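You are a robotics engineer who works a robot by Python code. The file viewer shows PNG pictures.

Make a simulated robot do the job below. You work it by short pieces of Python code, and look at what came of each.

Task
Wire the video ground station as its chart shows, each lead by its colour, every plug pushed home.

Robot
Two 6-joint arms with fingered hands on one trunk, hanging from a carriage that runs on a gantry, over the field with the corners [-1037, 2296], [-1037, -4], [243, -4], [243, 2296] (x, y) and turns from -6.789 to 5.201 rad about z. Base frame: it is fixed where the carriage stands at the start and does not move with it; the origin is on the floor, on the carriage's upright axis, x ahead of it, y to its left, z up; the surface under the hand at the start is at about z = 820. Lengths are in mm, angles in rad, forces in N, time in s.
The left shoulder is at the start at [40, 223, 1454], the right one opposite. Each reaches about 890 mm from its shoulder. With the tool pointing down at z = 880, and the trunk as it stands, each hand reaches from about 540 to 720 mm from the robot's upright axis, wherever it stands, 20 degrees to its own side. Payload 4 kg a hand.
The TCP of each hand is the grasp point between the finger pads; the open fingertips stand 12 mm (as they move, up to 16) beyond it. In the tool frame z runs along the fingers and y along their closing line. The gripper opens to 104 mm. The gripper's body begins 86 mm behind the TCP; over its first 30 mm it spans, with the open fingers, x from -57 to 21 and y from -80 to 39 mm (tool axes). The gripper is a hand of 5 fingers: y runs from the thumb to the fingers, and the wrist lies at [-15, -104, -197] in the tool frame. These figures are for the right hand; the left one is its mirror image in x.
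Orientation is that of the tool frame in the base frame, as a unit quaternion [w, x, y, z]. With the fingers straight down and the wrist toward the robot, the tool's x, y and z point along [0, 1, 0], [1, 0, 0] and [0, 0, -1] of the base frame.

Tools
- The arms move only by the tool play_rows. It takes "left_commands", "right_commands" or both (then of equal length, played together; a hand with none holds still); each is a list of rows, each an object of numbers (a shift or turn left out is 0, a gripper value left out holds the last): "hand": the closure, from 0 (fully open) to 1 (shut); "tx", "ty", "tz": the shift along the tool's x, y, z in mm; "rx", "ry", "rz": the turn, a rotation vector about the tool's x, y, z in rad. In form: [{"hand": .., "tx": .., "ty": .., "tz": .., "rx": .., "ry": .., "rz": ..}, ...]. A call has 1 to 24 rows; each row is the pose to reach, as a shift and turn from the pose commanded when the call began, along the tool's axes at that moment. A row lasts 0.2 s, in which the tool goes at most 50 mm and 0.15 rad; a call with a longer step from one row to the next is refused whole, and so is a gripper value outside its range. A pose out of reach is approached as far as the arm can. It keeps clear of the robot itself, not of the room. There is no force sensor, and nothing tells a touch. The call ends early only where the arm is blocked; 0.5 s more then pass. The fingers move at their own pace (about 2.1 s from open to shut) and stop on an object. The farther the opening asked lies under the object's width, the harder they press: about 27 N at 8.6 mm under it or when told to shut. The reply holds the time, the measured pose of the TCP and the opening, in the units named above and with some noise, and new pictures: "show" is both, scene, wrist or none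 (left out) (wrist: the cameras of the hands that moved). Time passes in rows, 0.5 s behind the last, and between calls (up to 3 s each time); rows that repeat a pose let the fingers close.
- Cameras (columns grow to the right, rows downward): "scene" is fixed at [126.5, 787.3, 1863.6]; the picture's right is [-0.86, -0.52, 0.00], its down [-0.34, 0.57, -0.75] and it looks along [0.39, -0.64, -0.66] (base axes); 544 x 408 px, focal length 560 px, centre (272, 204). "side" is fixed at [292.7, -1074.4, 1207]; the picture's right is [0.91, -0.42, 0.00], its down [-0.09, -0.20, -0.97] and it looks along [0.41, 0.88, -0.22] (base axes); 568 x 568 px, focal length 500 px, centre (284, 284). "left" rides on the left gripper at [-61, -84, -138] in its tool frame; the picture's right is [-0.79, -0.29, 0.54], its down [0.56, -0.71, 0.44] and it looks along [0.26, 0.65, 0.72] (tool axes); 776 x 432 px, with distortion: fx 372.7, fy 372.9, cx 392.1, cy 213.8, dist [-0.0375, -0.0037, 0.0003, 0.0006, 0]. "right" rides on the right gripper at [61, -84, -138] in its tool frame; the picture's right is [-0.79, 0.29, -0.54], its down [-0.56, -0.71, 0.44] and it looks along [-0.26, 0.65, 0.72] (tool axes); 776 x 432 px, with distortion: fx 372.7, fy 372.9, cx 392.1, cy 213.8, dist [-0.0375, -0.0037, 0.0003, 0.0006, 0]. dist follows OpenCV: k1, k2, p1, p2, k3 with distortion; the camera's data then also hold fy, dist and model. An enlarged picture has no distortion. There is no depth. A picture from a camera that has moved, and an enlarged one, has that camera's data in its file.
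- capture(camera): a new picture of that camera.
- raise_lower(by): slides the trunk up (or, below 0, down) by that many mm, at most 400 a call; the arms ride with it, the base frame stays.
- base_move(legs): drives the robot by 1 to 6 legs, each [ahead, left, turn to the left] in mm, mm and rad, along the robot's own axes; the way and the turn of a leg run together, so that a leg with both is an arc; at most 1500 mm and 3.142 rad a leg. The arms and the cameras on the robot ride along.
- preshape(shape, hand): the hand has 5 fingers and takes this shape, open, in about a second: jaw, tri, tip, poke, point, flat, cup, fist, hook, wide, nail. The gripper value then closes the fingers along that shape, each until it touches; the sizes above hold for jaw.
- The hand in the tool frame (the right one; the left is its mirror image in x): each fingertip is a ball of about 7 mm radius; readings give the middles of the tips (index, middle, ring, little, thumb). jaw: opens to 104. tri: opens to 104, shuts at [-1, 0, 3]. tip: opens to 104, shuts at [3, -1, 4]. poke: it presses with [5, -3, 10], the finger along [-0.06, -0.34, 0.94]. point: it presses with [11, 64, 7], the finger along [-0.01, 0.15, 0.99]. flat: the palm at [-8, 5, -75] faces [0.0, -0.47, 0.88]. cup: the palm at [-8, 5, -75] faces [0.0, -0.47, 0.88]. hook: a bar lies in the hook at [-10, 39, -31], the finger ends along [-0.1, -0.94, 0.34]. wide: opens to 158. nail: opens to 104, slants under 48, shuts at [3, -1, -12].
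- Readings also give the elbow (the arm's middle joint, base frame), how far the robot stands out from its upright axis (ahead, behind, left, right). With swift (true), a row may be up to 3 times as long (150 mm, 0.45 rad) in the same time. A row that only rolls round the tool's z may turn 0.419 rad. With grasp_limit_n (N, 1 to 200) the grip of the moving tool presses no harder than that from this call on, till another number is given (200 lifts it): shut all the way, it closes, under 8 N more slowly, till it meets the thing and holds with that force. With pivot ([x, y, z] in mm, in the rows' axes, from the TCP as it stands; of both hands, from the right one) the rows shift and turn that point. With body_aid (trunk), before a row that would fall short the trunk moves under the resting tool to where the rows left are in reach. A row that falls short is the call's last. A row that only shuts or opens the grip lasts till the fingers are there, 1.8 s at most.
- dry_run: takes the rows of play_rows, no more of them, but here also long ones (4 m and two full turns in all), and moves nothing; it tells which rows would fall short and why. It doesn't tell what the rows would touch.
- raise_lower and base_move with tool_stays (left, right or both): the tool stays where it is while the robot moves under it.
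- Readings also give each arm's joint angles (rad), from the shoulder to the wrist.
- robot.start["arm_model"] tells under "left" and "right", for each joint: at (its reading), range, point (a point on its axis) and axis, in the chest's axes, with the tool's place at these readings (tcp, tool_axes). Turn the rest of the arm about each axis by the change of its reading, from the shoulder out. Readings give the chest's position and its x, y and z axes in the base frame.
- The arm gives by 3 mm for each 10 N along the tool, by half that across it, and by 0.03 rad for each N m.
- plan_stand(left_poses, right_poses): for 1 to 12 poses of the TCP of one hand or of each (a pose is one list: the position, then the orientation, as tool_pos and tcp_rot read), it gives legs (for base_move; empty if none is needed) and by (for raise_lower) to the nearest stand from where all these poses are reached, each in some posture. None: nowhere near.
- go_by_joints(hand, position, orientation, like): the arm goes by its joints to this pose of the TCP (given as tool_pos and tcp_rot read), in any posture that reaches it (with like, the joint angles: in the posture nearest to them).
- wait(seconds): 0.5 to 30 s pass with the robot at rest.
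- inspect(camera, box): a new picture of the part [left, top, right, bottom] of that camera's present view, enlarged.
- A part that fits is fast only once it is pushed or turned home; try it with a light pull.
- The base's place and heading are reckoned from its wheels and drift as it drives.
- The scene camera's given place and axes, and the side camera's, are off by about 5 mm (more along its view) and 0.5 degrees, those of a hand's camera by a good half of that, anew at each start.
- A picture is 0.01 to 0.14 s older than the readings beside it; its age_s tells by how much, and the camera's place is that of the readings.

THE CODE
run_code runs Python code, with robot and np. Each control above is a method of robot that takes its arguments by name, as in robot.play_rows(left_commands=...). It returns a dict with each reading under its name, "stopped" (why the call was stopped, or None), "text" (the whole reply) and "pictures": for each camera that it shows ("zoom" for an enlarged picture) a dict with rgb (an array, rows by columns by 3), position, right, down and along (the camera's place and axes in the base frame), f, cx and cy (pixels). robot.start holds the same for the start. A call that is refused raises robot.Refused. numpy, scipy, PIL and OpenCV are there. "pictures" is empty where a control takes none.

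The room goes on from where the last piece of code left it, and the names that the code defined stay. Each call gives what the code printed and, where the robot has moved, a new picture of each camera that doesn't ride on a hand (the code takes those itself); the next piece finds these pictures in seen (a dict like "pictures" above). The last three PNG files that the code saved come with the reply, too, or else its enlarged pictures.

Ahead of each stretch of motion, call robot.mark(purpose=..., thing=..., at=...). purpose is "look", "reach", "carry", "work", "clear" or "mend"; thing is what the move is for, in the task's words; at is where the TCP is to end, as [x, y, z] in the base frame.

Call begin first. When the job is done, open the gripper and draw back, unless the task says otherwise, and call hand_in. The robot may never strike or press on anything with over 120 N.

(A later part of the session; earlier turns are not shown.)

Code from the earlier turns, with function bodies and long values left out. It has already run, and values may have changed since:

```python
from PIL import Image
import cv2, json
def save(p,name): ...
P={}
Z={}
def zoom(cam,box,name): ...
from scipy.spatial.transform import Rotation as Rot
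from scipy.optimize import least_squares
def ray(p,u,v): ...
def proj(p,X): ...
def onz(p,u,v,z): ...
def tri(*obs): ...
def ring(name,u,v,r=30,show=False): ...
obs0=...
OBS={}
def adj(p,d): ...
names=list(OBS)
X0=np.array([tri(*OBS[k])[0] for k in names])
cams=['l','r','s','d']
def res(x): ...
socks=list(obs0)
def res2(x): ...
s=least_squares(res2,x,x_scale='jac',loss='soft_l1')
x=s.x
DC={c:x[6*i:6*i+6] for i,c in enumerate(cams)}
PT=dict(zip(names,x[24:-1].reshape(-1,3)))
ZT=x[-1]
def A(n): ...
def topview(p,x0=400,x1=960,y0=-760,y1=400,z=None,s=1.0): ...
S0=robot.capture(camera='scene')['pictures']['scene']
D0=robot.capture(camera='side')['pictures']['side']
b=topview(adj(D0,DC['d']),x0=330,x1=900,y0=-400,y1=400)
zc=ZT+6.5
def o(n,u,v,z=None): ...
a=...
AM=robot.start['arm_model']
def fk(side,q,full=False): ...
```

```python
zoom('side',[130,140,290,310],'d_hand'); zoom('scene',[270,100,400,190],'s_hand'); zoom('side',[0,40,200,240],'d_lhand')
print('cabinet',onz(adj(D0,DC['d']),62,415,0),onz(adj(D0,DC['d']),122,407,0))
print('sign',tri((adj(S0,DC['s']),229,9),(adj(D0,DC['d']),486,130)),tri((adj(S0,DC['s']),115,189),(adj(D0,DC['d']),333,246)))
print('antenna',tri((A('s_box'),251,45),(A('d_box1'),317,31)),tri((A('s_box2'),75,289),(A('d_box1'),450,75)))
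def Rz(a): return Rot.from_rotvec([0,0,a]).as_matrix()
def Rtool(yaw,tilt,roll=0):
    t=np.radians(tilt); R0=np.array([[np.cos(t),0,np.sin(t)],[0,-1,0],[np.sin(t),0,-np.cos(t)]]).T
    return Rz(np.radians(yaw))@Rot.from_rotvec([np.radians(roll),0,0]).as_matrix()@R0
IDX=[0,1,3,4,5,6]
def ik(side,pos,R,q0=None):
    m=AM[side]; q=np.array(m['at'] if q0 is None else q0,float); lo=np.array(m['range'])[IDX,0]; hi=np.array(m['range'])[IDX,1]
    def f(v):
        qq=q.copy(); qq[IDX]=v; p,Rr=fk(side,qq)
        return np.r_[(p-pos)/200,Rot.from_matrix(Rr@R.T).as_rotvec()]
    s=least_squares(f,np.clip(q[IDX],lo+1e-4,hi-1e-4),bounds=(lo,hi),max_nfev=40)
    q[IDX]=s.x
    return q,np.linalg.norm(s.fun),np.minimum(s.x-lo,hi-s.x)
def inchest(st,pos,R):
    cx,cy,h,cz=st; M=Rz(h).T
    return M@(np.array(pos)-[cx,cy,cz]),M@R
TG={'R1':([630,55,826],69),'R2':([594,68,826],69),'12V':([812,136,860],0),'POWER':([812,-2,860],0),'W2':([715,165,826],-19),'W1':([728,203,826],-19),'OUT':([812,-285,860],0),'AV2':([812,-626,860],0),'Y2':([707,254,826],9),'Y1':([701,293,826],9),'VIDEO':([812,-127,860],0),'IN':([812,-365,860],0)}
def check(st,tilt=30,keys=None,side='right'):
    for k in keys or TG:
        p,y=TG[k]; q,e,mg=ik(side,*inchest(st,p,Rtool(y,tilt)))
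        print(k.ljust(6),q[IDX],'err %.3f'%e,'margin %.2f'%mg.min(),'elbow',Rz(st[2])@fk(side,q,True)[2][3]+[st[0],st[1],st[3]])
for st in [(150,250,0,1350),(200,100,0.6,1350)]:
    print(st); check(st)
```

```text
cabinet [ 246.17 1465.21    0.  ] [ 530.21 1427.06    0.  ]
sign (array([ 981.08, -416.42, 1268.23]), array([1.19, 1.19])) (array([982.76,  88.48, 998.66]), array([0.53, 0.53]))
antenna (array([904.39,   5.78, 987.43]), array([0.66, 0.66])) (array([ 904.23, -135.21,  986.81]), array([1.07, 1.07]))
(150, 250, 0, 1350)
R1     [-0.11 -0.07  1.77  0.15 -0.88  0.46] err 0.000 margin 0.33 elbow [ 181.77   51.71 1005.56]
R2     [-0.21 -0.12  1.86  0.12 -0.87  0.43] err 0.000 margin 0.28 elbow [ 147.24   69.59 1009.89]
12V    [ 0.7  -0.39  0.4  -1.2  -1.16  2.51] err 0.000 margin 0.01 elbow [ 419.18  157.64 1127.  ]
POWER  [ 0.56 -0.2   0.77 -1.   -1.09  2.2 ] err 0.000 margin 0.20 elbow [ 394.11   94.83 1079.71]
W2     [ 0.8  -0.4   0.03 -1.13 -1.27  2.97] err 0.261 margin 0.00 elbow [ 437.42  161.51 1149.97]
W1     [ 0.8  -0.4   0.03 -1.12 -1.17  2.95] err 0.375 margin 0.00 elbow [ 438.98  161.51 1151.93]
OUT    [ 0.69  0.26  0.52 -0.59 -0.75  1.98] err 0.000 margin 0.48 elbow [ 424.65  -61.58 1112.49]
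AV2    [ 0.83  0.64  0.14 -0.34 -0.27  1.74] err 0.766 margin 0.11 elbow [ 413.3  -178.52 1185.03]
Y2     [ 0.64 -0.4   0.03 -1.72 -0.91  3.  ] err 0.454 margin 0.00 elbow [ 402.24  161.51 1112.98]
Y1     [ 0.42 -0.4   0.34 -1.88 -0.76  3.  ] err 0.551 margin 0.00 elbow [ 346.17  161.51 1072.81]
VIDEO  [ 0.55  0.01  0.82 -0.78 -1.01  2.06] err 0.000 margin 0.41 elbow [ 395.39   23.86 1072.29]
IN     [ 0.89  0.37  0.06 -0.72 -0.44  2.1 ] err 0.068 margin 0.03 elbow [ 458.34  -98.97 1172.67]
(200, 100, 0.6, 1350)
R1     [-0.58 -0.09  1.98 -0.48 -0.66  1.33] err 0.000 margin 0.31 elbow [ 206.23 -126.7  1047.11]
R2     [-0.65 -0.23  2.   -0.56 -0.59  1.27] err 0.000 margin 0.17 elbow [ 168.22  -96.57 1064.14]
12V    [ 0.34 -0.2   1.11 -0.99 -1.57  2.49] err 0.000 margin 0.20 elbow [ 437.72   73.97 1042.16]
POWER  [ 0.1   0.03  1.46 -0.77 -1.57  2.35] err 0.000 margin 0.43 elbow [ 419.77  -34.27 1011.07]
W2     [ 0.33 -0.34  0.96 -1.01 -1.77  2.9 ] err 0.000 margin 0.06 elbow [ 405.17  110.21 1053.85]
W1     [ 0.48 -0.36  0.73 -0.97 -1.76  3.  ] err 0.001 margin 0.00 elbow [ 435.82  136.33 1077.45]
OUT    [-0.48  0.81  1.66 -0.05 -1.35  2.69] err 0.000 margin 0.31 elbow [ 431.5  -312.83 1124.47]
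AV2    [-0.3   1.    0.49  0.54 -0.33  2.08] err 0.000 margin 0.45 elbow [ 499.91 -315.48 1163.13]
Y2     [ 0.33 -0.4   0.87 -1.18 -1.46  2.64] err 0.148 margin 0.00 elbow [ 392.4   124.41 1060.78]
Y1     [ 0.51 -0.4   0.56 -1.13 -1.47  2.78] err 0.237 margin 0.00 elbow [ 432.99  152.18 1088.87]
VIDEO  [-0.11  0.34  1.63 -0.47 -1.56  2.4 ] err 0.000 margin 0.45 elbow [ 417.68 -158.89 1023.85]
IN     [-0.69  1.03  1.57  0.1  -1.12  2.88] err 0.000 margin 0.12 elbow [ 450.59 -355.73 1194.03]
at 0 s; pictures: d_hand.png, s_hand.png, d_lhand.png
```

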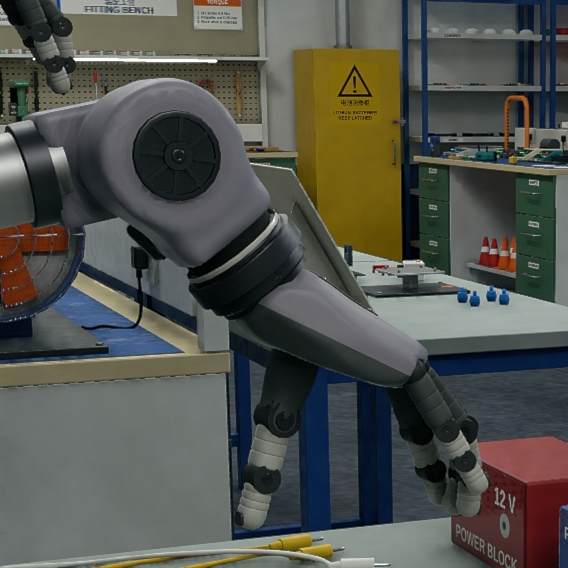

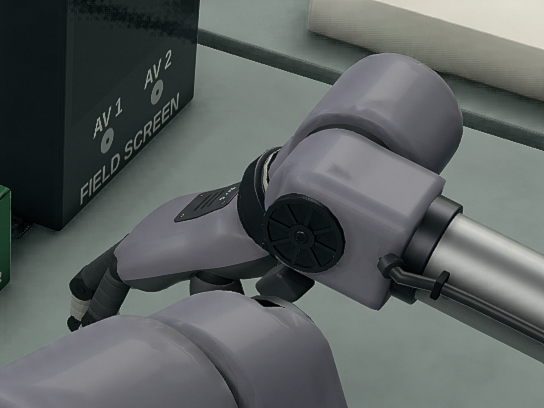

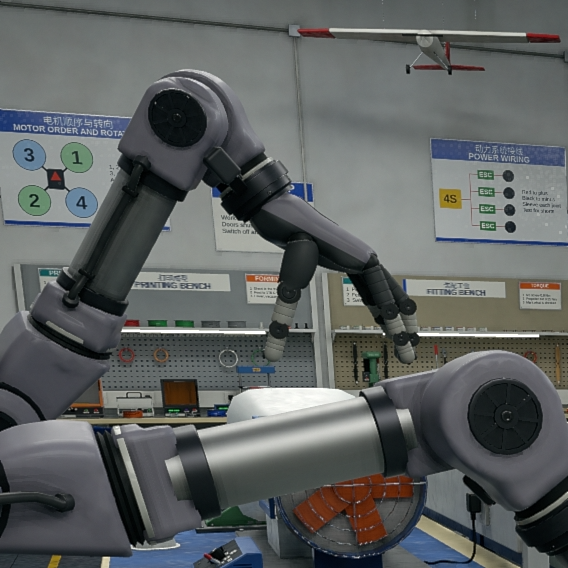

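```python
import time
def ik_fast(side,pos,R,q0,it=30):
    m=AM[side]; q=np.array(q0,float); lo=np.array(m['range'])[IDX,0]; hi=np.array(m['range'])[IDX,1]
    P0=np.array(m['point']); A0=np.array(m['axis']); at=np.array(m['at'])
    for _ in range(it):
        Rr=np.eye(3); t=np.zeros(3); ps=[];ax=[]
        for i in IDX:
            a=A0[i]; p=P0[i]; ps.append(Rr@p+t); ax.append(Rr@a); d=q[i]-at[i]
            K=np.array([[0,-a[2],a[1]],[a[2],0,-a[0]],[-a[1],a[0],0]]); Ri=np.eye(3)+np.sin(d)*K+(1-np.cos(d))*K@K
            t=t+Rr@(p-Ri@p); Rr=Rr@Ri
        pe=Rr@np.array(m['tcp'])+t; Re=Rr@np.array(m['tool_axes']).T
        e=np.r_[(pos-pe)/300,cv2.Rodrigues(R@Re.T)[0].ravel()]
        if np.linalg.norm(e)<1e-3: break
        ps=np.array(ps);ax=np.array(ax)
        J=np.vstack([np.cross(ax,pe-ps).T/300,ax.T])
        dq=np.linalg.solve(J.T@J+1e-3*np.eye(6),J.T@e); dq*=min(1,0.5/np.abs(dq).max())
        q[IDX]=np.clip(q[IDX]+dq,lo,hi)
    return q,np.linalg.norm(e),np.minimum(q[IDX]-lo,hi-q[IDX])
Q0=np.array([0.1,0.1,0,1.3,-0.7,-1.3,2.1])
def score(st,keys,tilt=30):
    out=[]
    for k in keys:
        p,y=TG[k]; best=-9
        for roll in ([0] if p[2]<840 else [0,-15,15]):
            q,e,mg=ik_fast('right',*inchest(st,p,Rtool(y,tilt,roll)),Q0)
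            mg=mg.copy(); mg[2]=min(mg[2],(q[3]-0.25)*0.6)
            v=min(mg.min(),abs(q[5])*0.6) if e<2e-3 else -e
            best=max(best,v)
            if best>0.25: break
        out.append(best)
    return np.array(out)
keys=[k for k in TG if k!='AV2']
t0=time.time(); R_=[]
for cx in [160,235]:
  for cy in [100,180,260,340]:
    for h in [0,0.25,0.5,0.75]:
      for cz in [1250,1350]:
        sc=score((cx,cy,h,cz),keys); R_.append((sc.min(),(cx,cy,h,cz),sc))
R_.sort(key=lambda r:-r[0]); print(keys,time.time()-t0)
for r in R_[:10]: print(r[1],r[2])
```

```text
['R1', 'R2', '12V', 'POWER', 'W2', 'W1', 'OUT', 'Y2', 'Y1', 'VIDEO', 'IN'] 9.96276569366455
(160, 180, 0.75, 1350) [0.31 0.28 0.36 0.38 0.16 0.17 0.12 0.19 0.13 0.42 0.04]
(160, 260, 0.75, 1350) [0.08 0.06 0.36 0.33 0.16 0.17 0.04 0.3  0.23 0.27 0.16]
(160, 260, 0.5, 1350) [0.31 0.31 0.42 0.57 0.25 0.21 0.54 0.1  0.04 0.62 0.41]
(160, 100, 0.75, 1350) [0.43 0.4  0.38 0.36 0.1  0.02 0.27 0.11 0.07 0.4  0.12]
(235, 340, 0.5, 1350) [-0.01  0.02  0.49  0.55  0.3   0.24  0.25  0.11  0.03  0.28  0.28]
(160, 340, 0.5, 1350) [ 0.18  0.19  0.55  0.64  0.34  0.34  0.41  0.24  0.16  0.55 -0.01]
(160, 180, 0.5, 1350) [ 0.4   0.39  0.29  0.54  0.14  0.11  0.55  0.01 -0.09  0.6   0.54]
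(160, 260, 0.5, 1250) [ 0.15  0.17  0.32  0.3   0.14  0.15  0.4   0.02 -0.1   0.46  0.3 ]
(235, 100, 0.75, 1350) [ 0.34  0.19  0.28  0.31  0.11  0.04  0.12 -0.06 -0.14  0.33 -0.11]
(235, 260, 0.5, 1350) [ 0.26  0.21  0.33  0.5   0.14  0.1   0.32 -0.05 -0.18  0.46  0.25]
at 0 s; pictures: none, as the robot has not moved
```

```python
robot.mark(purpose='reach',thing='red lead, first plug',at=[630,55,826])
r=robot.preshape(shape='nail',hand='right'); print(r['text']); LAST=r
zoom('side',[170,190,290,310],'d_hand')
p=robot.capture(camera='right')['pictures']['right']; save(p,'right.png')
```

```text
time_s: 0.9
left_tool_pos: [470.5, 326.1, 1217.6]
left_tcp_rot: [0.001, 0.707, 0.707, 0.0]
left_opening: 103.8
left_shape: jaw
left_fingertips: [[-11.0, 58.0, 2.7], [10.5, 59.0, 4.5], [31.5, 58.4, -0.3], [55.2, 55.9, -18.2], [0.2, -59.0, 1.8]]
left_joint angles: [0.335, 0.368, 0.0, 2.306, 0.379, -1.948, 0.264]
left_elbow: [176.1, 346.8, 1161.1]
right_tool_pos: [593.3, -187.5, 980.5]
right_tcp_rot: [-0.001, 0.707, 0.707, 0.0]
right_opening: 99.0
right_shape: nail
right_fingertips: [[10.9, 57.0, 4.0], [-10.2, -3.2, -42.8], [-25.9, -8.3, -53.4], [-41.8, -10.7, -55.1], [0.2, -58.9, 2.0]]
right_joint angles: [0.335, -0.202, 0.0, 1.429, -0.213, -1.122, 0.031]
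right_elbow: [178.8, -155.4, 1148.2]
trunk travel left (down, up): [-627.0, 173.0]
robot x, y, heading: [1.1, 0.9, 0.002]
stands out: [660.0, 94.0, 414.0, 288.0]
chest position: [-1.7, 0.3, 1453.7]
chest axes: [[1.0, 0.0, 0.0], [0.0, 1.0, 0.0], [0.0, 0.0, 1.0]]
at 1 s; pictures: scene, side, d_hand.png, right.png
```

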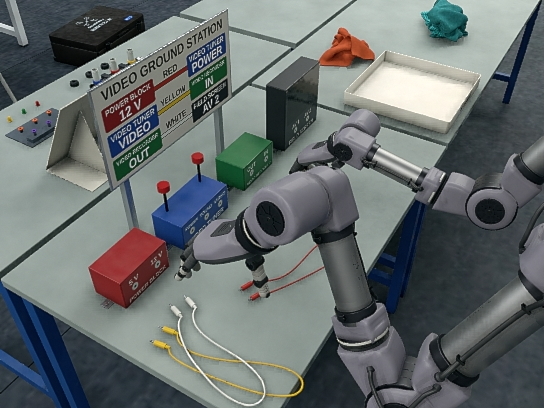

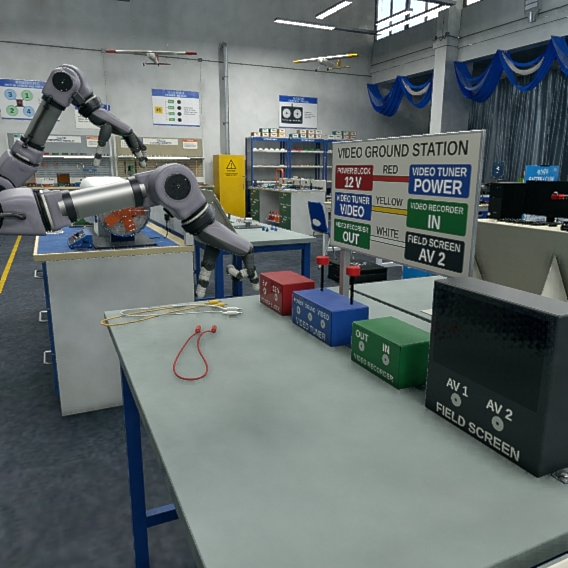

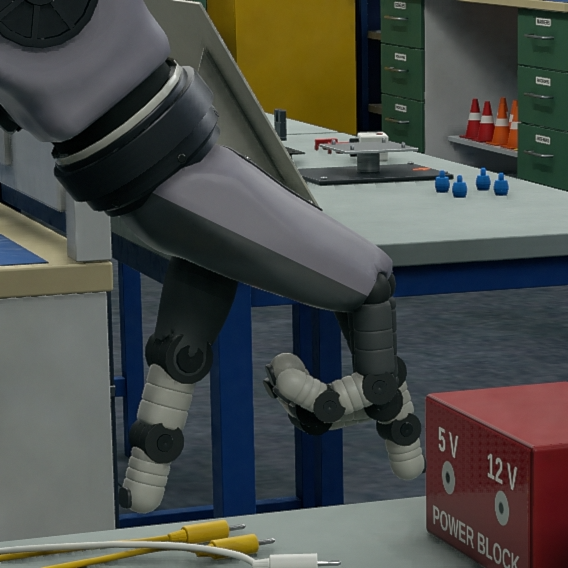

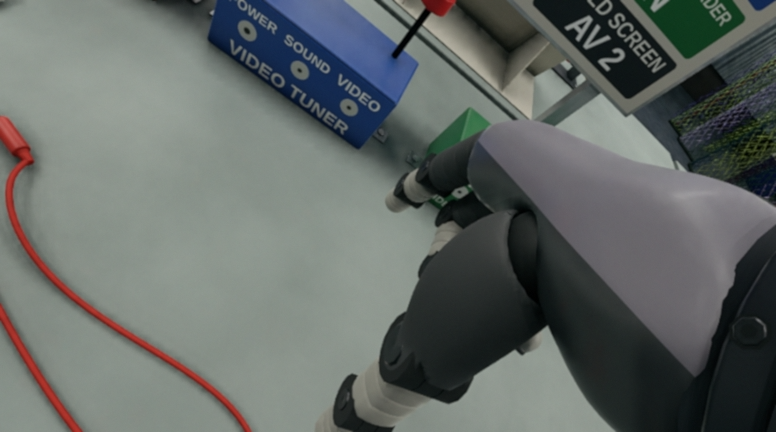

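```python
def ony(p,u,v,y):
    o_,d=ray(p,u,v); return o_+d*(y-o_[1])/d[1]
def totool(r,X,side='right'):
    q=r[side+'_tcp_rot']; R=Rot.from_quat([*q[1:],q[0]]).as_matrix(); return R.T@(np.array(X)-r[side+'_tool_pos'])
for nm,u,v,xt in [('little DIP',328,403,-52),('little PIP',379,387,-57),('little tip',293,383,-42),('ring DIP low',318,436,-27),('index tip',406,461,11),('thumb tip',145,493,0),('thumb nail end',124,510,0),('index DIP',404,430,5)]:
    print(nm,totool(LAST,ony(A('d_hand'),u,v,-187.5+xt)))
R_=[]
for cx in [130,170,210]:
  for cy in [250,290,330]:
    for h in [0.45,0.55,0.65]:
      for cz in [1330,1380,1420,1454]:
        sc=score((cx,cy,h,cz),keys); R_.append((sc.min(),(cx,cy,h,cz),sc))
R_.sort(key=lambda r:-r[0]); print(keys)
for r in R_[:8]: print(r[1],r[2])
print([ (r[1],r[2]) for r in R_ if r[1][3]==1454][:2])
```

```text
little DIP [-51.95   2.29 -37.69]
little PIP [-56.94  21.33 -43.22]
little tip [-41.94  -8.19 -44.53]
ring DIP low [-26.97   6.71 -19.03]
index tip [10.99 58.78  4.82]
thumb tip [ -0.01 -56.64   3.67]
thumb nail end [ -0.01 -65.38   9.66]
index DIP [  5.01  55.72 -10.09]
['R1', 'R2', '12V', 'POWER', 'W2', 'W1', 'OUT', 'Y2', 'Y1', 'VIDEO', 'IN']
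(130, 250, 0.65, 1380) [0.25 0.26 0.55 0.54 0.23 0.18 0.41 0.27 0.21 0.43 0.23]
(130, 250, 0.65, 1330) [0.26 0.23 0.42 0.47 0.2  0.22 0.35 0.25 0.18 0.38 0.39]
(170, 290, 0.65, 1380) [0.21 0.17 0.5  0.45 0.25 0.23 0.26 0.27 0.2  0.28 0.25]
(130, 290, 0.55, 1330) [0.28 0.26 0.49 0.55 0.27 0.28 0.5  0.23 0.15 0.56 0.27]
(170, 250, 0.65, 1380) [0.25 0.25 0.5  0.5  0.23 0.2  0.27 0.2  0.14 0.33 0.34]
(130, 250, 0.55, 1380) [0.27 0.28 0.48 0.6  0.24 0.18 0.43 0.19 0.13 0.59 0.2 ]
(170, 290, 0.55, 1380) [0.2  0.21 0.52 0.59 0.3  0.26 0.47 0.19 0.12 0.48 0.24]
(170, 250, 0.65, 1330) [0.17 0.15 0.37 0.41 0.18 0.19 0.17 0.17 0.11 0.45 0.15]
[((210, 250, 0.65, 1454), array([0.08, 0.06, 0.39, 0.38, 0.05, 0.  , 0.3 , 0.19, 0.14, 0.29, 0.19])), ((210, 250, 0.55, 1454), array([0.12, 0.13, 0.4 , 0.47, 0.06, 0.  , 0.37, 0.13, 0.08, 0.42, 0.19]))]
at 1 s; pictures: none, as the robot has not moved
```

```python
ST=(150,270,0.62,1370)
def check(st,tilt=28,keys=None):
    for k in keys or TG:
        p,y=TG[k]; q,e,mg=ik_fast('right',*inchest(st,p,Rtool(y,tilt)),Q0)
        print(k.ljust(6),q[IDX],'err %.3f'%e,'margin %.2f'%mg.min(),'elbow',Rz(st[2])@fk('right',q,True)[2][3]+[st[0],st[1],st[3]])
check(ST)
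Rs=np.array([[0,1,0],[1,0,0],[0,0,-1.]])
q=np.array(AM['right']['at'])
for f in np.linspace(0,1,6):
    st=(150*f,270*f,0.62*f,1454)
    q,e,mg=ik_fast('right',*inchest(st,[593,-187,980],Rs),q); print(f,q[IDX],round(e,3),mg.min())
for f in np.linspace(0,1,6):
    st=(150*f,270*f,0.62*f,1370)
    q,e,mg=ik_fast('right',*inchest(st,[593,-187,980],Rs),q); print(f,q[IDX],round(e,3),mg.min())
```

```text
R1     [-0.83  0.61  1.78 -0.58 -0.45  2.21] err 0.000 margin 0.32 elbow [ 275.28 -158.14 1157.58]
R2     [-0.87  0.52  1.83 -0.66 -0.47  2.19] err 0.000 margin 0.28 elbow [ 241.56 -149.7  1155.56]
12V    [ 0.18  0.18  1.3  -0.62 -1.51  2.37] err 0.000 margin 0.49 elbow [ 419.72  114.66 1041.77]
POWER  [-0.06  0.48  1.44 -0.31 -1.45  2.42] err 0.000 margin 0.56 elbow [ 414.71  -10.73 1063.74]
W2     [ 0.13 -0.01  1.27 -0.73 -1.73  2.7 ] err 0.000 margin 0.28 elbow [ 372.6   157.69 1033.03]
W1     [ 0.23 -0.05  1.14 -0.77 -1.72  2.73] err 0.000 margin 0.27 elbow [ 390.33  190.06 1042.79]
OUT    [-0.46  0.98  1.1   0.2  -0.83  2.58] err 0.000 margin 0.43 elbow [ 430.83 -153.67 1183.5 ]
AV2    [-0.52  1.    0.66  1.56 -0.37  1.42] err 0.977 margin 0.63 elbow [ 425.89 -162.82 1193.96]
Y2     [ 0.05 -0.16  1.34 -0.96 -1.41  2.38] err 0.000 margin 0.24 elbow [ 319.52  184.04 1032.31]
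Y1     [ 0.11 -0.23  1.25 -1.03 -1.41  2.42] err 0.000 margin 0.18 elbow [ 321.21  212.99 1039.87]
VIDEO  [-0.29  0.77  1.41 -0.03 -1.25  2.55] err 0.000 margin 0.45 elbow [ 417.3  -107.33 1124.52]
IN     [-0.3   0.96  0.73  0.29 -0.58  2.33] err 0.000 margin 0.67 elbow [ 452.65 -135.01 1173.33]
0.0 [ 0.33 -0.2   1.43 -0.21 -1.12  0.03] 0.0 0.19969414163061774
0.2 [ 0.14  0.08  1.7  -0.01 -1.2   0.14] 0.0 0.4774308332114323
0.4 [-0.15  0.46  1.89  0.2  -1.12  0.43] 0.0 0.6201721220657193
0.6000000000000001 [-0.71  1.05  1.95  0.15 -0.7   1.19] 0.0 0.4381695368033679
0.8 [-1.15  1.9   1.97 -1.13 -1.04  3.  ] 1.136 0.0
1.0 [-1.15  1.64  2.23 -1.29 -1.39  2.99] 1.924 0.0
0.0 [-1.15  2.57  1.75 -0.1  -0.46  3.  ] 0.629 0.0
0.2 [-1.15  2.57  1.87 -0.09 -0.53  2.8 ] 0.059 0.0
0.4 [-1.03  2.02  2.03 -0.03 -0.63  2.24] 0.0 0.12379684593944473
0.6000000000000001 [-0.81  1.3   2.2   0.37 -0.73  1.24] 0.432 0.31419889036829884
0.8 [-1.07  1.24  2.2   0.23 -0.42  1.24] 1.002 0.08102952597537882
1.0 [-1.15  1.67  2.39 -1.37 -1.38  2.91] 2.019 0.0
at 1 s; pictures: none, as the robot has not moved
```

```python
def interp(p0,R0,p1,R1,f):
    return np.array(p0)+(np.array(p1,float)-p0)*f, Rot.from_rotvec(Rot.from_matrix(R1@R0.T).as_rotvec()*f).as_matrix()@R0
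for cz in [1454,1370]:
  for hov in [(610,-40),(615,0),(620,40)]:
    z=980-(1454-cz); q=np.array(AM['right']['at']); out=[]
    for f in np.linspace(0,1,6):
        q,e,mg=ik_fast('right',*inchest((0,0,0,cz),*interp([593,-187,z],Rs,[*hov,z],Rtool(69,28),f)),q); out.append((round(e,3),round(float(mg.min()),2),round(q[5],2)))
    for f in np.linspace(0,1,9):
        q,e,mg=ik_fast('right',*inchest((150*f,270*f,0.62*f,cz),[*hov,z],Rtool(69,28)),q); out.append((round(e,3),round(float(mg.min()),2),round(q[5],2)))
    print(cz,hov,np.array(out).T,q)
```

```text
1454 (610, -40) [[ 0.    0.    0.    0.    0.    0.04  0.04  0.    0.    0.    0.    0.    0.    0.13  1.58]
 [ 0.2   0.16  0.11  0.07  0.03  0.    0.    0.1   0.25  0.43  0.57  0.5   0.38  0.    0.01]
 [-1.12 -1.09 -1.04 -0.98 -0.92 -0.84 -0.84 -0.93 -0.99 -1.   -0.94 -0.8  -0.59 -0.63 -1.25]] [-1.15  1.29  0.    2.21 -1.16 -1.25  2.91]
1454 (615, 0) [[ 0.    0.    0.    0.    0.07  0.2   0.2   0.    0.    0.    0.    0.    0.    0.    0.29]
 [ 0.2   0.14  0.08  0.02  0.    0.    0.    0.02  0.15  0.3   0.5   0.5   0.47  0.17  0.  ]
 [-1.12 -1.08 -1.02 -0.96 -0.88 -0.79 -0.79 -0.88 -0.95 -0.99 -0.98 -0.9  -0.74 -0.58 -0.78]] [-1.15  1.35  0.    1.92 -0.96 -0.78  3.  ]
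1454 (620, 40) [[ 0.    0.    0.    0.04  0.2   0.35  0.35  0.12  0.    0.    0.    0.    0.    0.    0.12]
 [ 0.2   0.12  0.05  0.    0.    0.    0.    0.    0.06  0.19  0.36  0.52  0.45  0.36  0.  ]
 [-1.12 -1.07 -1.   -0.92 -0.84 -0.75 -0.75 -0.83 -0.91 -0.97 -0.99 -0.96 -0.85 -0.69 -0.69]] [-1.15  1.13  0.    1.98 -0.77 -0.69  2.9 ]
1370 (610, -40) [[ 0.    0.    0.    0.    0.    0.04  0.04  0.    0.    0.    0.    0.    0.    0.13  1.58]
 [ 0.2   0.16  0.11  0.07  0.03  0.    0.    0.1   0.25  0.43  0.57  0.5   0.38  0.    0.01]
 [-1.12 -1.09 -1.04 -0.98 -0.92 -0.84 -0.84 -0.93 -0.99 -1.   -0.94 -0.8  -0.59 -0.63 -1.25]] [-1.15  1.29  0.    2.21 -1.16 -1.25  2.91]
1370 (615, 0) [[ 0.    0.    0.    0.    0.07  0.2   0.2   0.    0.    0.    0.    0.    0.    0.    0.29]
 [ 0.2   0.14  0.08  0.02  0.    0.    0.    0.02  0.15  0.3   0.5   0.5   0.47  0.17  0.  ]
 [-1.12 -1.08 -1.02 -0.96 -0.88 -0.79 -0.79 -0.88 -0.95 -0.99 -0.98 -0.9  -0.74 -0.58 -0.78]] [-1.15  1.35  0.    1.92 -0.96 -0.78  3.  ]
1370 (620, 40) [[ 0.    0.    0.    0.04  0.2   0.35  0.35  0.12  0.    0.    0.    0.    0.    0.    0.12]
 [ 0.2   0.12  0.05  0.    0.    0.    0.    0.    0.06  0.19  0.36  0.52  0.45  0.36  0.  ]
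 [-1.12 -1.07 -1.   -0.92 -0.84 -0.75 -0.75 -0.83 -0.91 -0.97 -0.99 -0.96 -0.85 -0.69 -0.69]] [-1.15  1.13  0.    1.98 -0.77 -0.69  2.9 ]
at 1 s; pictures: none, as the robot has not moved
```

```python
rk=['R1','R2','12V','POWER']; R_=[]
for cx in [40,80,120,160]:
  for cy in [200,250,300]:
    for h in [0,0.1,0.2,0.3]:
      for cz in [1330,1370]:
        sc=score((cx,cy,h,cz),rk,28); hp=Rz(h)@[595,-187,0]+[cx,cy,0]
        R_.append((sc.min(),(cx,cy,h,cz),sc,hp[:2],np.linalg.norm(hp[:2]-[630,55])))
R_.sort(key=lambda r:r[4])
for r in [r for r in R_ if r[0]>0.18][:12]: print(r[1:])
```

```text
((80, 250, 0.2, 1330), array([0.53, 0.5 , 0.22, 0.36]), array([700.29, 184.94]), np.float64(147.729841763252))
((120, 300, 0.1, 1330), array([0.54, 0.54, 0.2 , 0.35]), array([730.7 , 173.34]), np.float64(155.3800088830845))
((120, 300, 0.1, 1370), array([0.47, 0.47, 0.22, 0.34]), array([730.7 , 173.34]), np.float64(155.3800088830845))
((80, 200, 0.3, 1330), array([0.52, 0.44, 0.26, 0.32]), array([703.69, 197.19]), np.float64(160.1464180404477))
((120, 250, 0.2, 1330), array([0.53, 0.48, 0.21, 0.39]), array([740.29, 184.94]), np.float64(170.43288544565775))
((120, 250, 0.2, 1370), array([0.46, 0.45, 0.23, 0.32]), array([740.29, 184.94]), np.float64(170.43288544565775))
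((120, 200, 0.3, 1330), array([0.48, 0.4 , 0.22, 0.4 ]), array([743.69, 197.19]), np.float64(182.04909883110741))
((120, 200, 0.3, 1370), array([0.45, 0.4 , 0.24, 0.37]), array([743.69, 197.19]), np.float64(182.04909883110741))
((160, 300, 0.1, 1370), array([0.46, 0.45, 0.19, 0.37]), array([770.7 , 173.34]), np.float64(183.84410064176114))
((80, 300, 0.2, 1330), array([0.5 , 0.51, 0.29, 0.27]), array([700.29, 234.94]), np.float64(193.17786188916784))
((160, 250, 0.2, 1370), array([0.44, 0.43, 0.19, 0.38]), array([780.29, 184.94]), np.float64(198.67216900026517))
((80, 250, 0.3, 1330), array([0.5 , 0.5 , 0.34, 0.36]), array([703.69, 247.19]), np.float64(205.8288977789239))
at 1 s; pictures: none, as the robot has not moved
```

```python
q=np.array(AM['right']['at'])
for f in np.linspace(0,1,5):
    q,e,mg=ik_fast('right',*inchest((120*f,220*f,0.22*f,1454),[593,-187,980],Rs),q); print(f,q[IDX],round(e,3),mg.min())
for f in np.linspace(0,1,5):
    q,e,mg=ik_fast('right',*inchest((120,220,0.22,1360),*interp([593,-187,886],Rs,[630,55,850],Rtool(69,28),f)),q); print(f,q[IDX],round(e,3),mg.min())
check((120,220,0.22,1360),keys=rk)
def brief(r):
    print('t',r['time_s'],'stopped',r['stopped'],'pos',r['right_tool_pos'],'rot',r['right_tcp_rot'],'open',r['right_opening'],'\n tips',r['right_fingertips'][0],r['right_fingertips'][4],'q',r['right_joint angles'],'base',r['robot x, y, heading'],'chest',r['chest position'])
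def leg(r,cx,cy,h):
    x0,y0,h0=r['robot x, y, heading']; dh=h-h0
    v=Rz(-(h0+dh/2))@[cx-x0,cy-y0,0]; k=np.sinc(dh/2/np.pi)
    return [float(v[0]/k),float(v[1]/k),float(dh)]
robot.mark(purpose='reach',thing='red lead, first plug',at=[630,55,826])
r=robot.preshape(shape='tip',hand='right'); brief(r)
r=robot.base_move(legs=[leg(r,120,220,0.22)],tool_stays='right'); brief(r); print(r['text'][-300:])
LAST=r
```

```text
0.0 [ 0.33 -0.2   1.43 -0.21 -1.12  0.03] 0.0 0.19969414163061774
0.25 [ 0.2  -0.01  1.64 -0.05 -1.19  0.06] 0.0 0.3909308388900046
0.5 [ 0.04  0.24  1.79  0.14 -1.19  0.17] 0.0 0.6389277135248755
0.75 [-0.19  0.55  1.9   0.32 -1.05  0.38] 0.0 0.6182335994788584
1.0 [-0.55  0.96  1.92  0.36 -0.72  0.79] 0.0 0.5943939263103459
0.0 [-0.55  0.96  1.92  0.36 -0.72  0.79] 0.0 0.5943939263103459
0.25 [-0.41  0.7   1.95  0.32 -0.86  0.73] 0.0 0.5653439492599617
0.5 [-0.31  0.47  1.95  0.23 -0.92  0.72] 0.001 0.567648636381032
0.75 [-0.24  0.26  1.91  0.13 -0.93  0.74] 0.0 0.6000807754570059
1.0 [-0.19  0.06  1.85  0.02 -0.87  0.78] 0.0 0.4610745297938654
R1     [-0.19  0.05  1.77  0.01 -0.8   0.78] err 0.000 margin 0.46 elbow [ 178.8   -14.59 1016.75]
R2     [-0.28 -0.01  1.85 -0.04 -0.79  0.76] err 0.000 margin 0.39 elbow [ 143.38    1.03 1020.77]
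12V    [ 0.72 -0.24  0.43 -1.04 -1.23  2.51] err 0.001 margin 0.16 elbow [ 428.26  144.07 1129.8 ]
POWER  [ 0.53 -0.04  0.82 -0.85 -1.2   2.23] err 0.000 margin 0.36 elbow [ 400.24   68.41 1079.  ]
t 1.8 stopped None pos [593.4, -187.5, 980.4] rot [-0.001, 0.707, 0.707, 0.0] open 104.0 
 tips [10.9, 57.9, 3.0] [0.3, -59.7, 2.4] q [0.335, -0.201, 0.0, 1.429, -0.213, -1.122, 0.031] base [1.1, 0.9, 0.002] chest [-1.7, 0.3, 1453.7]
t 7.4 stopped None pos [594.0, -192.7, 981.1] rot [0.001, 0.71, 0.704, -0.001] open 104.0 
 tips [10.9, 57.9, 3.0] [0.3, -59.7, 2.4] q [-0.532, 0.946, 0.0, 1.918, 0.365, -0.735, 0.773] base [119.9, 214.5, 0.212] chest [121.3, 217.4, 1455.6]
35, 0.773]
right_elbow: [189.8, -282.1, 1264.5]
trunk travel left (down, up): [-627.0, 173.0]
robot x, y, heading: [119.9, 214.5, 0.212]
stands out: [547.0, 104.0, 414.0, 579.0]
chest position: [121.3, 217.4, 1455.6]
chest axes: [[0.9776, 0.2105, 0.0], [-0.2105, 0.9776, -0.0002], [0.0, 0.0002, 1.0]]
at 7 s; pictures: scene, side
```

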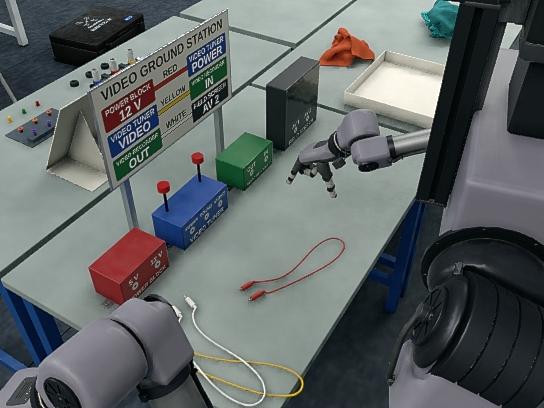

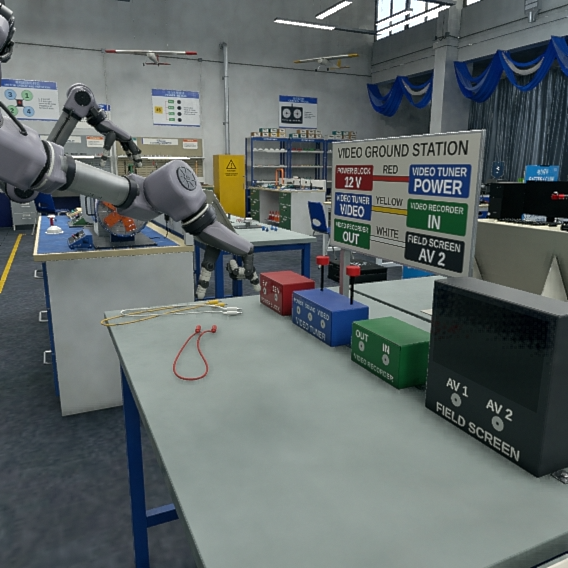

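```python
def Rq(q): return Rot.from_quat([*q[1:],q[0]]).as_matrix()
def pose(r,side='right'): return np.array(r[side+'_tool_pos'],float),Rq(r[side+'_tcp_rot'])
# calibration state: hand-eye (in camera axes), fixed cameras, drift for each stand
CAL={'r':np.zeros(6),'l':np.zeros(6),'s':DC['s'].copy(),'d':DC['d'].copy()}
for c,k in [('r','right'),('l','left')]:
    M=np.array([P[k]['right'],P[k]['down'],P[k]['along']]); CAL[c]=np.r_[M@DC[c][:3],M@DC[c][3:]]
DRIFT={0:np.zeros(3),1:np.zeros(3)}; STAND=1; PIV=np.array([750.,0,0])
for n in Z: Z[n].setdefault('stand',0); Z[n].setdefault('cam',n[0]); Z[n].setdefault('shot',0)
SHOT=0
def true(p,cal=None,drift=None,noise=None):
    cal=CAL if cal is None else cal; drift=DRIFT if drift is None else drift; c=p['cam']
    if c in 'sd': return adj(p,cal[c])
    M=np.array([p['right'],p['down'],p['along']]).T
    d=np.r_[M@cal[c][:3],M@cal[c][3:]]
    if noise is not None: d=d+noise
    q=adj(p,d); dr=drift[p['stand']]; Rr=Rz(dr[2])
    q['position']=Rr@(q['position']-PIV)+PIV+[dr[0],dr[1],0]
    for k in ['right','down','along']: q[k]=Rr@q[k]
    return q
def w2b(X):
    dr=DRIFT[STAND]; return Rz(-dr[2])@(np.array(X,float)-PIV-[dr[0],dr[1],0])+PIV
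def b2w(X):
    dr=DRIFT[STAND]; return Rz(dr[2])@(np.array(X,float)-PIV)+PIV+[dr[0],dr[1],0]
CN={'right':'r','left':'l','scene':'s','side':'d'}
def tag(p,cam): p['cam']=CN[cam]; p['stand']=STAND; p['shot']=SHOT; return p
def cap(cam,name=None):
    global LAST
    r=robot.capture(camera=cam); p=tag(r['pictures'][cam],cam)
    if name: Z[name]=p; save(p,name+'.png')
    return p
def zoom(cam,box,name,keep=True):
    r=robot.inspect(camera=cam,box=[int(round(b)) for b in box]); p=tag(r['pictures']['zoom'],cam); Z[name]=p
    if keep: save(p,name+'.png')
    return p
SIZE={'right':(776,432),'left':(776,432),'scene':(544,408),'side':(568,568)}
def zoomat(cam,X,k,name,keep=True):
    p=true(cap(cam)); u,v=proj(p,X); W,H=SIZE[cam]; w,h=W/k,H/k
    if not(0<u<W and 0<v<H): return None
    u=np.clip(u,w/2,W-w/2); v=np.clip(v,h/2,H-h/2)
    return zoom(cam,[u-w/2,v-h/2,u+w/2,v+h/2],name,keep)
def findring(name,X,dbg=False):
    p=true(Z[name]); th=np.linspace(0,2*np.pi,60,endpoint=False)
    C=np.array([proj(p,X+12*np.array([0,np.cos(t),np.sin(t)])) for t in th]); c0=proj(p,X)
    g=cv2.GaussianBlur(Z[name]['rgb'].astype('f4').min(axis=2),(0,0),0.8); H,W=g.shape
    rad=np.abs(C-c0).max()
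    best=None
    from scipy.ndimage import map_coordinates as mc
    def val(Q): return mc(g,[Q[...,1],Q[...,0]],order=1,mode='nearest')
    sh=np.arange(-1.2*rad,1.2*rad,max(1,rad/25)); U,V=np.meshgrid(sh,sh); S=np.stack([U.ravel(),V.ravel()],1)
    sc=(val(c0+S[:,None]+0.75*(C-c0))-val(c0+S[:,None]+1.2*(C-c0))).mean(1)
    c=c0+S[sc.argmax()]
    for it in range(2):
        rr=np.linspace(0.6,1.4,81); Q=c+rr[:,None,None]*(C-c0); Vv=val(Q)
        G=-(Vv[4:]-Vv[:-4]); i=G.argmax(0); rho=rr[i+2]; st=G.max(0)
        E=c+rho[:,None]*(C-c0)
        ok=(st>0.4*np.median(st))&(E[:,0]>1)&(E[:,0]<W-2)&(E[:,1]>1)&(E[:,1]<H-2)
        if ok.sum()<30: return None
        Lin=np.linalg.lstsq(np.c_[np.cos(th),np.sin(th)],C-C.mean(0),rcond=None)[0]; Li=np.linalg.inv(Lin)
        f=lambda z:np.linalg.norm((E[ok]-z[:2])@Li,axis=1)-z[2]
        s=least_squares(f,np.r_[c,1],loss='cauchy',f_scale=0.02); c=s.x[:2]+(c0-C.mean(0))
    q=np.mean(np.abs(s.fun)<0.05)*ok.mean()
    return c,s.x[2]*12,q,c-c0
def seesockets(cam,ks,k=4):
    for sk in ks:
        n=f'{CN[cam]}{SHOT}_{sk}'
        if zoomat(cam,PT[sk],k,n,False) is None: continue
        f=findring(n,PT[sk])
        if f is None: print(sk,'not found'); continue
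        print(n,'px',f[0],'radius %.2f quality %.2f'%(f[1],f[2]),'off',f[3])
        if f[2]>0.7 and not any(o_[0]==n for o_ in OBS[sk]): OBS[sk].append((n,*f[0]))
SHOT=1; seesockets('right',['POWER','SOUND','VIDEO'])
r=robot.raise_lower(by=-95); brief(r); LAST=r
SHOT=2; seesockets('right',['POWER','SOUND','VIDEO']); cap('right','right')
```

```text
r1_POWER px [395.88 116.88] radius 10.25 quality 1.00 off [ 1.56 -0.82]
r1_SOUND px [395.38 224.13] radius 10.25 quality 1.00 off [ 2.65 -0.3 ]
r1_VIDEO px [394.73 219.77] radius 10.20 quality 1.00 off [ 3.47 -0.  ]
t 9.2 stopped None pos [593.2, -190.2, 886.2] rot [0.001, 0.71, 0.704, -0.001] open 104.0 
 tips [10.9, 57.9, 3.0] [0.3, -59.7, 2.4] q [-0.529, 0.941, 0.0, 1.916, 0.365, -0.735, 0.768] base [119.9, 214.6, 0.212] chest [121.0, 217.0, 1361.7]
r2_VIDEO px [389.95 144.25] radius 10.19 quality 1.00 off [ 1.38 -3.09]
at 9 s; pictures: scene, side, right.png
```

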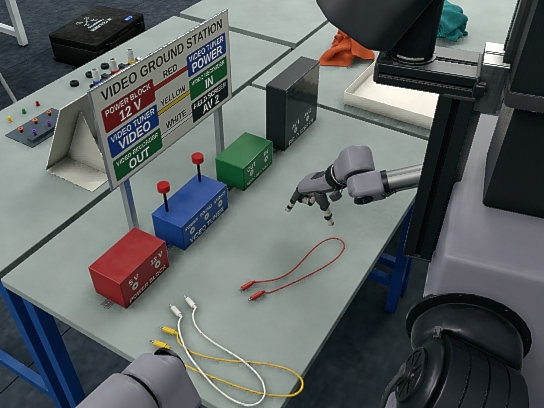

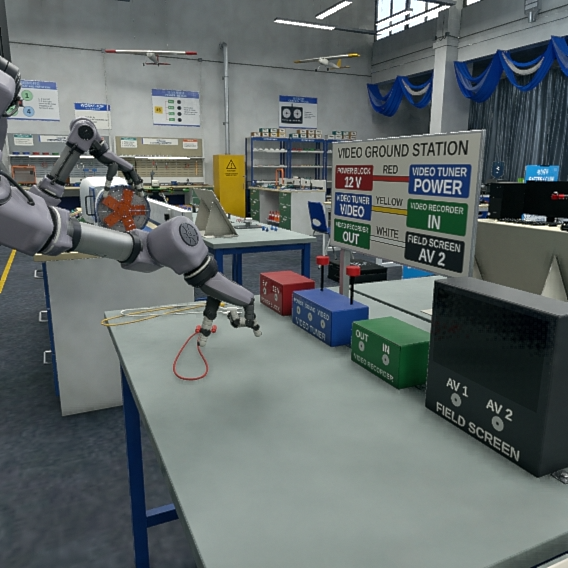

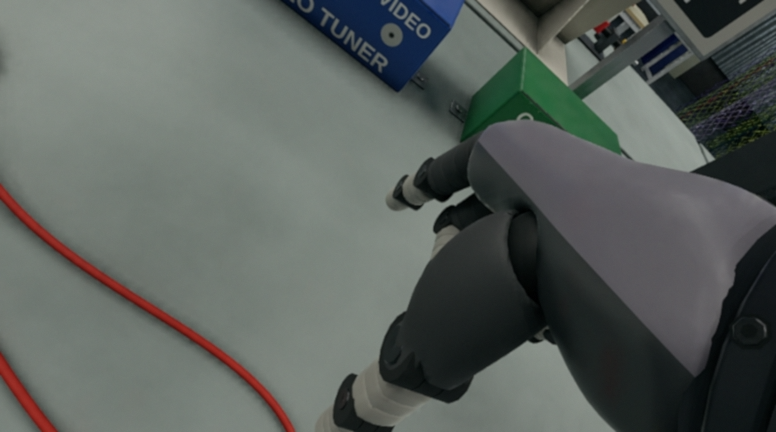

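```python
from scipy.interpolate import CubicSpline, PchipInterpolator
def rows_to(p0,R0,way,hand=None,v=42,w=0.13,nmin=2,h0=None):
    # way: list of (pos,R); one smooth path with ease in and out
    ps=[np.array(p0,float)]+[np.array(p,float) for p,_ in way]; Rs_=[R0]+[R for _,R in way]
    rv=[Rot.from_matrix(R0.T@R).as_rotvec() for R in Rs_]; tv=[R0.T@(p-ps[0]) for p in ps]
    X=np.c_[tv,rv]; d=[max(np.linalg.norm(X[i+1,:3]-X[i,:3])/v,np.linalg.norm(X[i+1,3:]-X[i,3:])/w,1e-3) for i in range(len(X)-1)]
    S=np.r_[0,np.cumsum(d)]; sp=PchipInterpolator(S,X) if len(X)>2 else (lambda s:X[0]+np.outer(s/S[-1],X[1]-X[0]))
    for n in range(max(nmin,int(np.ceil(S[-1]))),25):
        wt=np.ones(n); 
        if n>=4: wt[0]=0.55; wt[-1]=0.4; wt[-2]=0.8
        Y=sp(np.cumsum(wt)/wt.sum()*S[-1]); Yp=np.vstack([np.zeros(6),Y])
        st=np.linalg.norm(np.diff(Yp[:,:3],axis=0),axis=1).max()
        sr=max((Rot.from_rotvec(Yp[i,3:]).inv()*Rot.from_rotvec(Yp[i+1,3:])).magnitude() for i in range(n))
        if st<=min(49,v*1.15) and sr<=min(0.147,w*1.15): break
    rows=[dict(zip(['tx','ty','tz','rx','ry','rz'],map(float,y))) for y in Y]
    if hand is not None:
        for i,rw in enumerate(rows):
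            rw['hand']=float(hand(i,n)) if callable(hand) else float(hand)
    return rows
def play(rows,**kw):
    global LAST,SHOT
    r=robot.play_rows(right_commands=rows,**kw); LAST=r; SHOT+=1; brief(r); return r
def go(way,hand=None,dry=True,**kw):
    p0,R0=pose(LAST); lim={k:kw.pop(k) for k in ['grasp_limit_n'] if k in kw}
    rows=rows_to(p0,R0,way,hand,**kw)
    if dry:
        t=robot.dry_run(right_commands=rows)['text']; print(len(rows),'rows;',t[:400])
        if 'short' in t and 'no row' not in t.lower() and 'none' not in t.lower(): print('NOT PLAYED'); return None
    return play(rows,**lim)
TILT=28; PIN=np.array([3.,-1,4])
def tcp_for(X,R): return np.array(X,float)-R@PIN
a=np.array([np.cos(np.radians(69)),np.sin(np.radians(69)),0])
G=np.array([630.25,55.1,ZT+7])-4*a; Rg=Rtool(69,TILT)
p0,R0=pose(LAST)
rows=rows_to(p0,R0,[(tcp_for(G+[0,0,28],Rg),Rg)],hand=0.74)
print(len(rows),robot.dry_run(right_commands=rows)['text'])
```

```text
7 every row is in reach
right fingertips at the last pose, as now bent (base frame): [[686.0, 35.0, 856.0], [613.0, 18.0, 891.0], [603.0, 2.0, 890.0], [596.0, -13.0, 889.0], [572.0, 68.0, 852.0]]
at 9 s; pictures: scene, side
```

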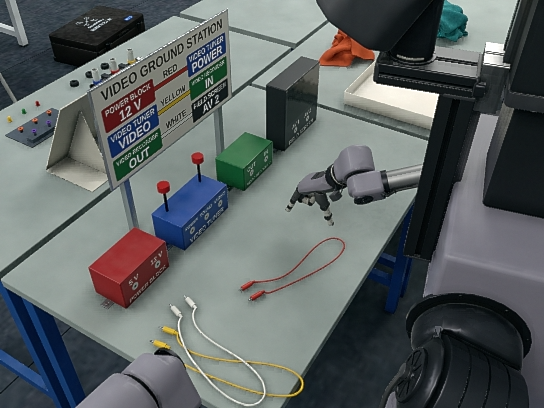

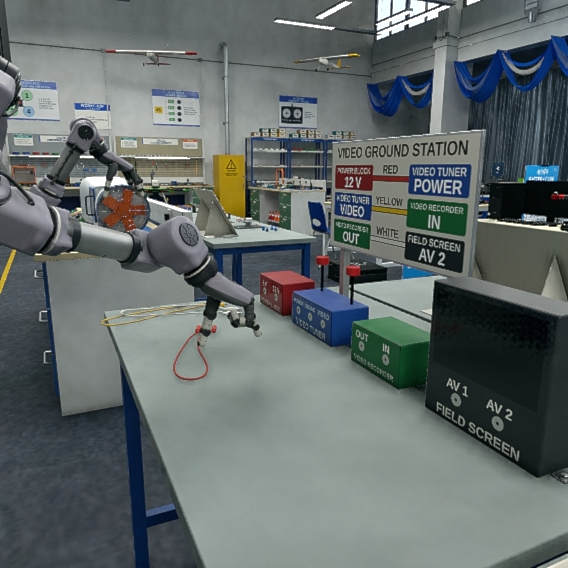

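```python
def go(way,hand=None,**kw):
    p0,R0=pose(LAST); lim={k:kw.pop(k) for k in ['grasp_limit_n'] if k in kw}
    rows=rows_to(p0,R0,way,hand,**kw)
    t=robot.dry_run(right_commands=rows)['text']
    if 'every row is in reach' not in t: print('NOT PLAYED',t); return None
    print(len(rows),'rows'); return play(rows,**lim)
r=go([(tcp_for(G+[0,0,28],Rg),Rg)],hand=0.76,v=36)
cap('right','right'); zoomat('right',G+[0,0,12],3,'r_z'); zoomat('side',G+[0,0,25],7,'d_z')
```

```text
8 rows
t 11.4 stopped None pos [627.0, 45.3, 854.2] rot [-0.137, 0.799, 0.551, 0.199] open 25.8 
 tips [7.1, 18.1, 4.3] [0.1, -19.8, 3.4] q [-0.197, 0.073, 0.0, 1.866, 0.037, -0.881, 0.773] base [119.9, 214.5, 0.212] chest [121.1, 216.7, 1361.7]
at 11 s; pictures: scene, side, right.png, r_z.png, d_z.png
```

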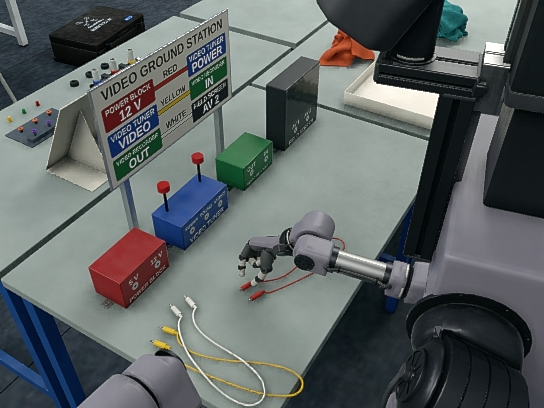

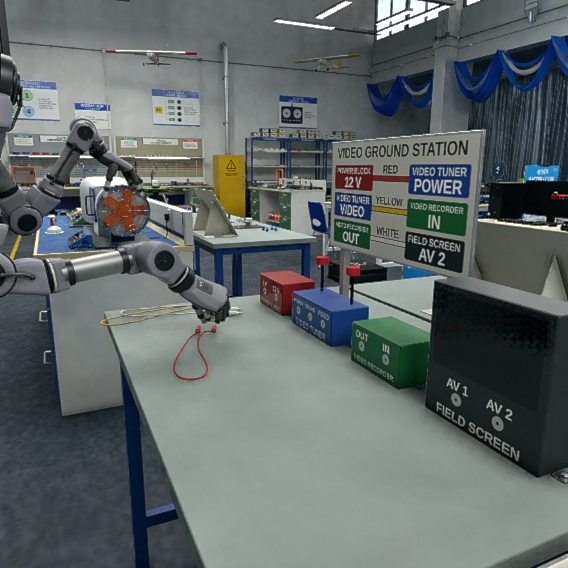

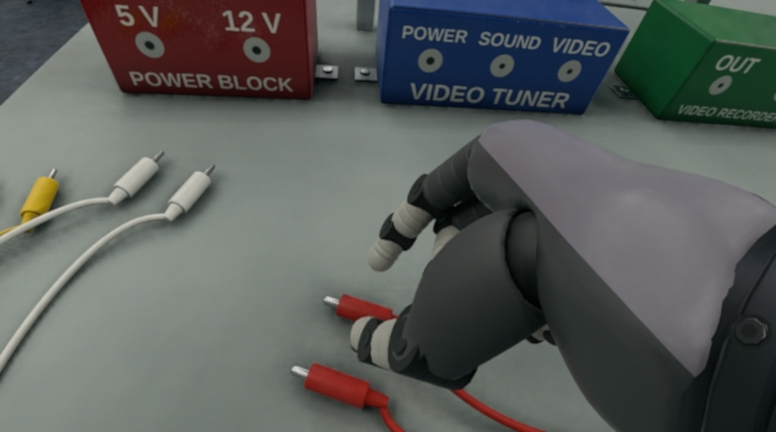

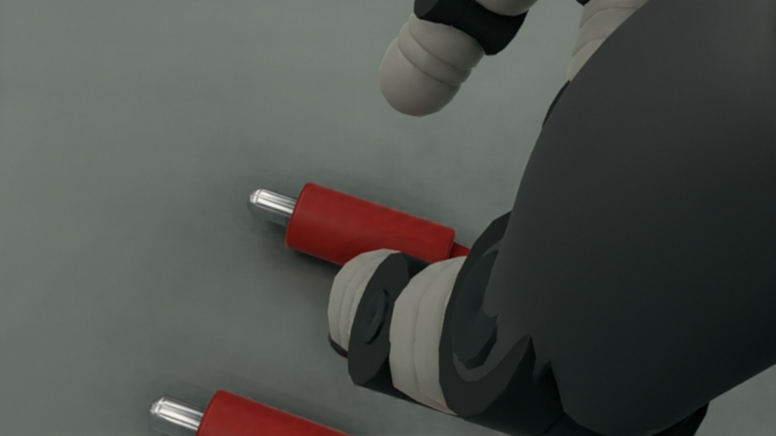

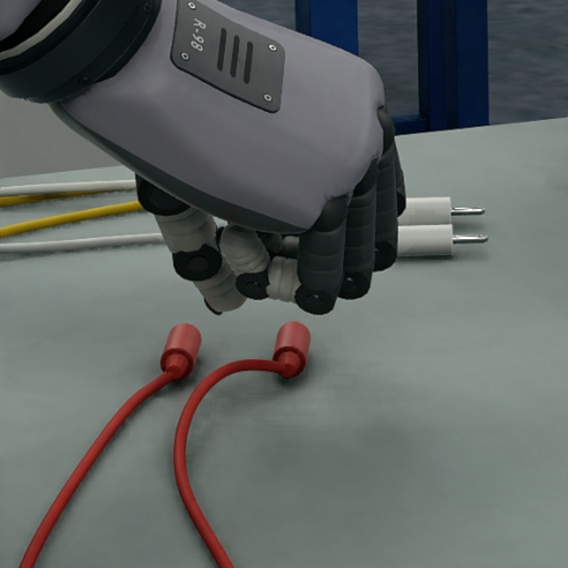

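```python
seesockets('right',['5V','12V','POWER','SOUND','VIDEO','OUT'])
# sharper fixed-camera views of all sockets
for cam in ['scene','side']: 
    for sk in socks:
        n=f'{CN[cam]}{SHOT}_{sk}'; zoomat(cam,PT[sk],8,n,False); f=findring(n,PT[sk])
        if f and f[2]>0.8 and 9.5<f[1]<11: OBS[sk].append((n,*f[0]))
        print(n,None if f is None else (f[3],round(f[1],2),round(f[2],2)))
zoomat('right',PT['W2t']+[0,15,0],4,'r_w'); zoomat('right',(PT['R1t']+PT['R2t'])/2+[0,-15,0],4,'r_r')
zoomat('scene',G+[-15,10,15],7,'s_r')
```

```text
r3_5V px [393.66 192.3 ] radius 10.33 quality 1.00 off [-9.17 -5.92]
r3_12V px [390.39 207.78] radius 10.29 quality 1.00 off [-3.67 -7.1 ]
r3_POWER px [386.79 211.78] radius 10.26 quality 1.00 off [ 2.39 -8.17]
r3_SOUND px [385.94 214.  ] radius 10.25 quality 1.00 off [ 3.91 -8.38]
r3_VIDEO px [383.74 216.72] radius 10.20 quality 1.00 off [ 4.73 -8.39]
r3_OUT px [533.77 215.35] radius 10.23 quality 1.00 off [ 7.22 -8.78]
s3_12V (array([0.75, 0.09]), np.float64(10.16), np.float64(0.97))
s3_5V (array([1.8 , 0.64]), np.float64(10.17), np.float64(1.0))
s3_POWER (array([0.64, 0.19]), np.float64(10.1), np.float64(1.0))
s3_SOUND (array([0.66, 0.43]), np.float64(10.13), np.float64(1.0))
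s3_VIDEO (array([0.54, 0.86]), np.float64(10.08), np.float64(1.0))
s3_OUT (array([0.73, 1.08]), np.float64(10.12), np.float64(0.97))
s3_IN (array([0.84, 1.17]), np.float64(10.11), np.float64(1.0))
s3_AV1 (array([0.15, 1.78]), np.float64(10.1), np.float64(1.0))
s3_AV2 (array([0.3 , 1.95]), np.float64(10.12), np.float64(0.98))
d3_12V (array([-0.28,  0.24]), np.float64(10.2), np.float64(0.97))
d3_5V (array([-1.65, -0.02]), np.float64(10.21), np.float64(1.0))
d3_POWER (array([0.45, 0.61]), np.float64(10.13), np.float64(1.0))
d3_SOUND (array([0.31, 0.59]), np.float64(10.15), np.float64(1.0))
d3_VIDEO (array([0.23, 0.66]), np.float64(10.12), np.float64(1.0))
d3_OUT (array([0.51, 1.01]), np.float64(10.15), np.float64(1.0))
d3_IN (array([0.79, 1.38]), np.float64(10.16), np.float64(1.0))
d3_AV1 (array([0.76, 1.27]), np.float64(10.16), np.float64(1.0))
d3_AV2 (array([0.52, 1.45]), np.float64(10.15), np.float64(1.0))
at 11 s; pictures: r_w.png, r_r.png, s_r.png
```

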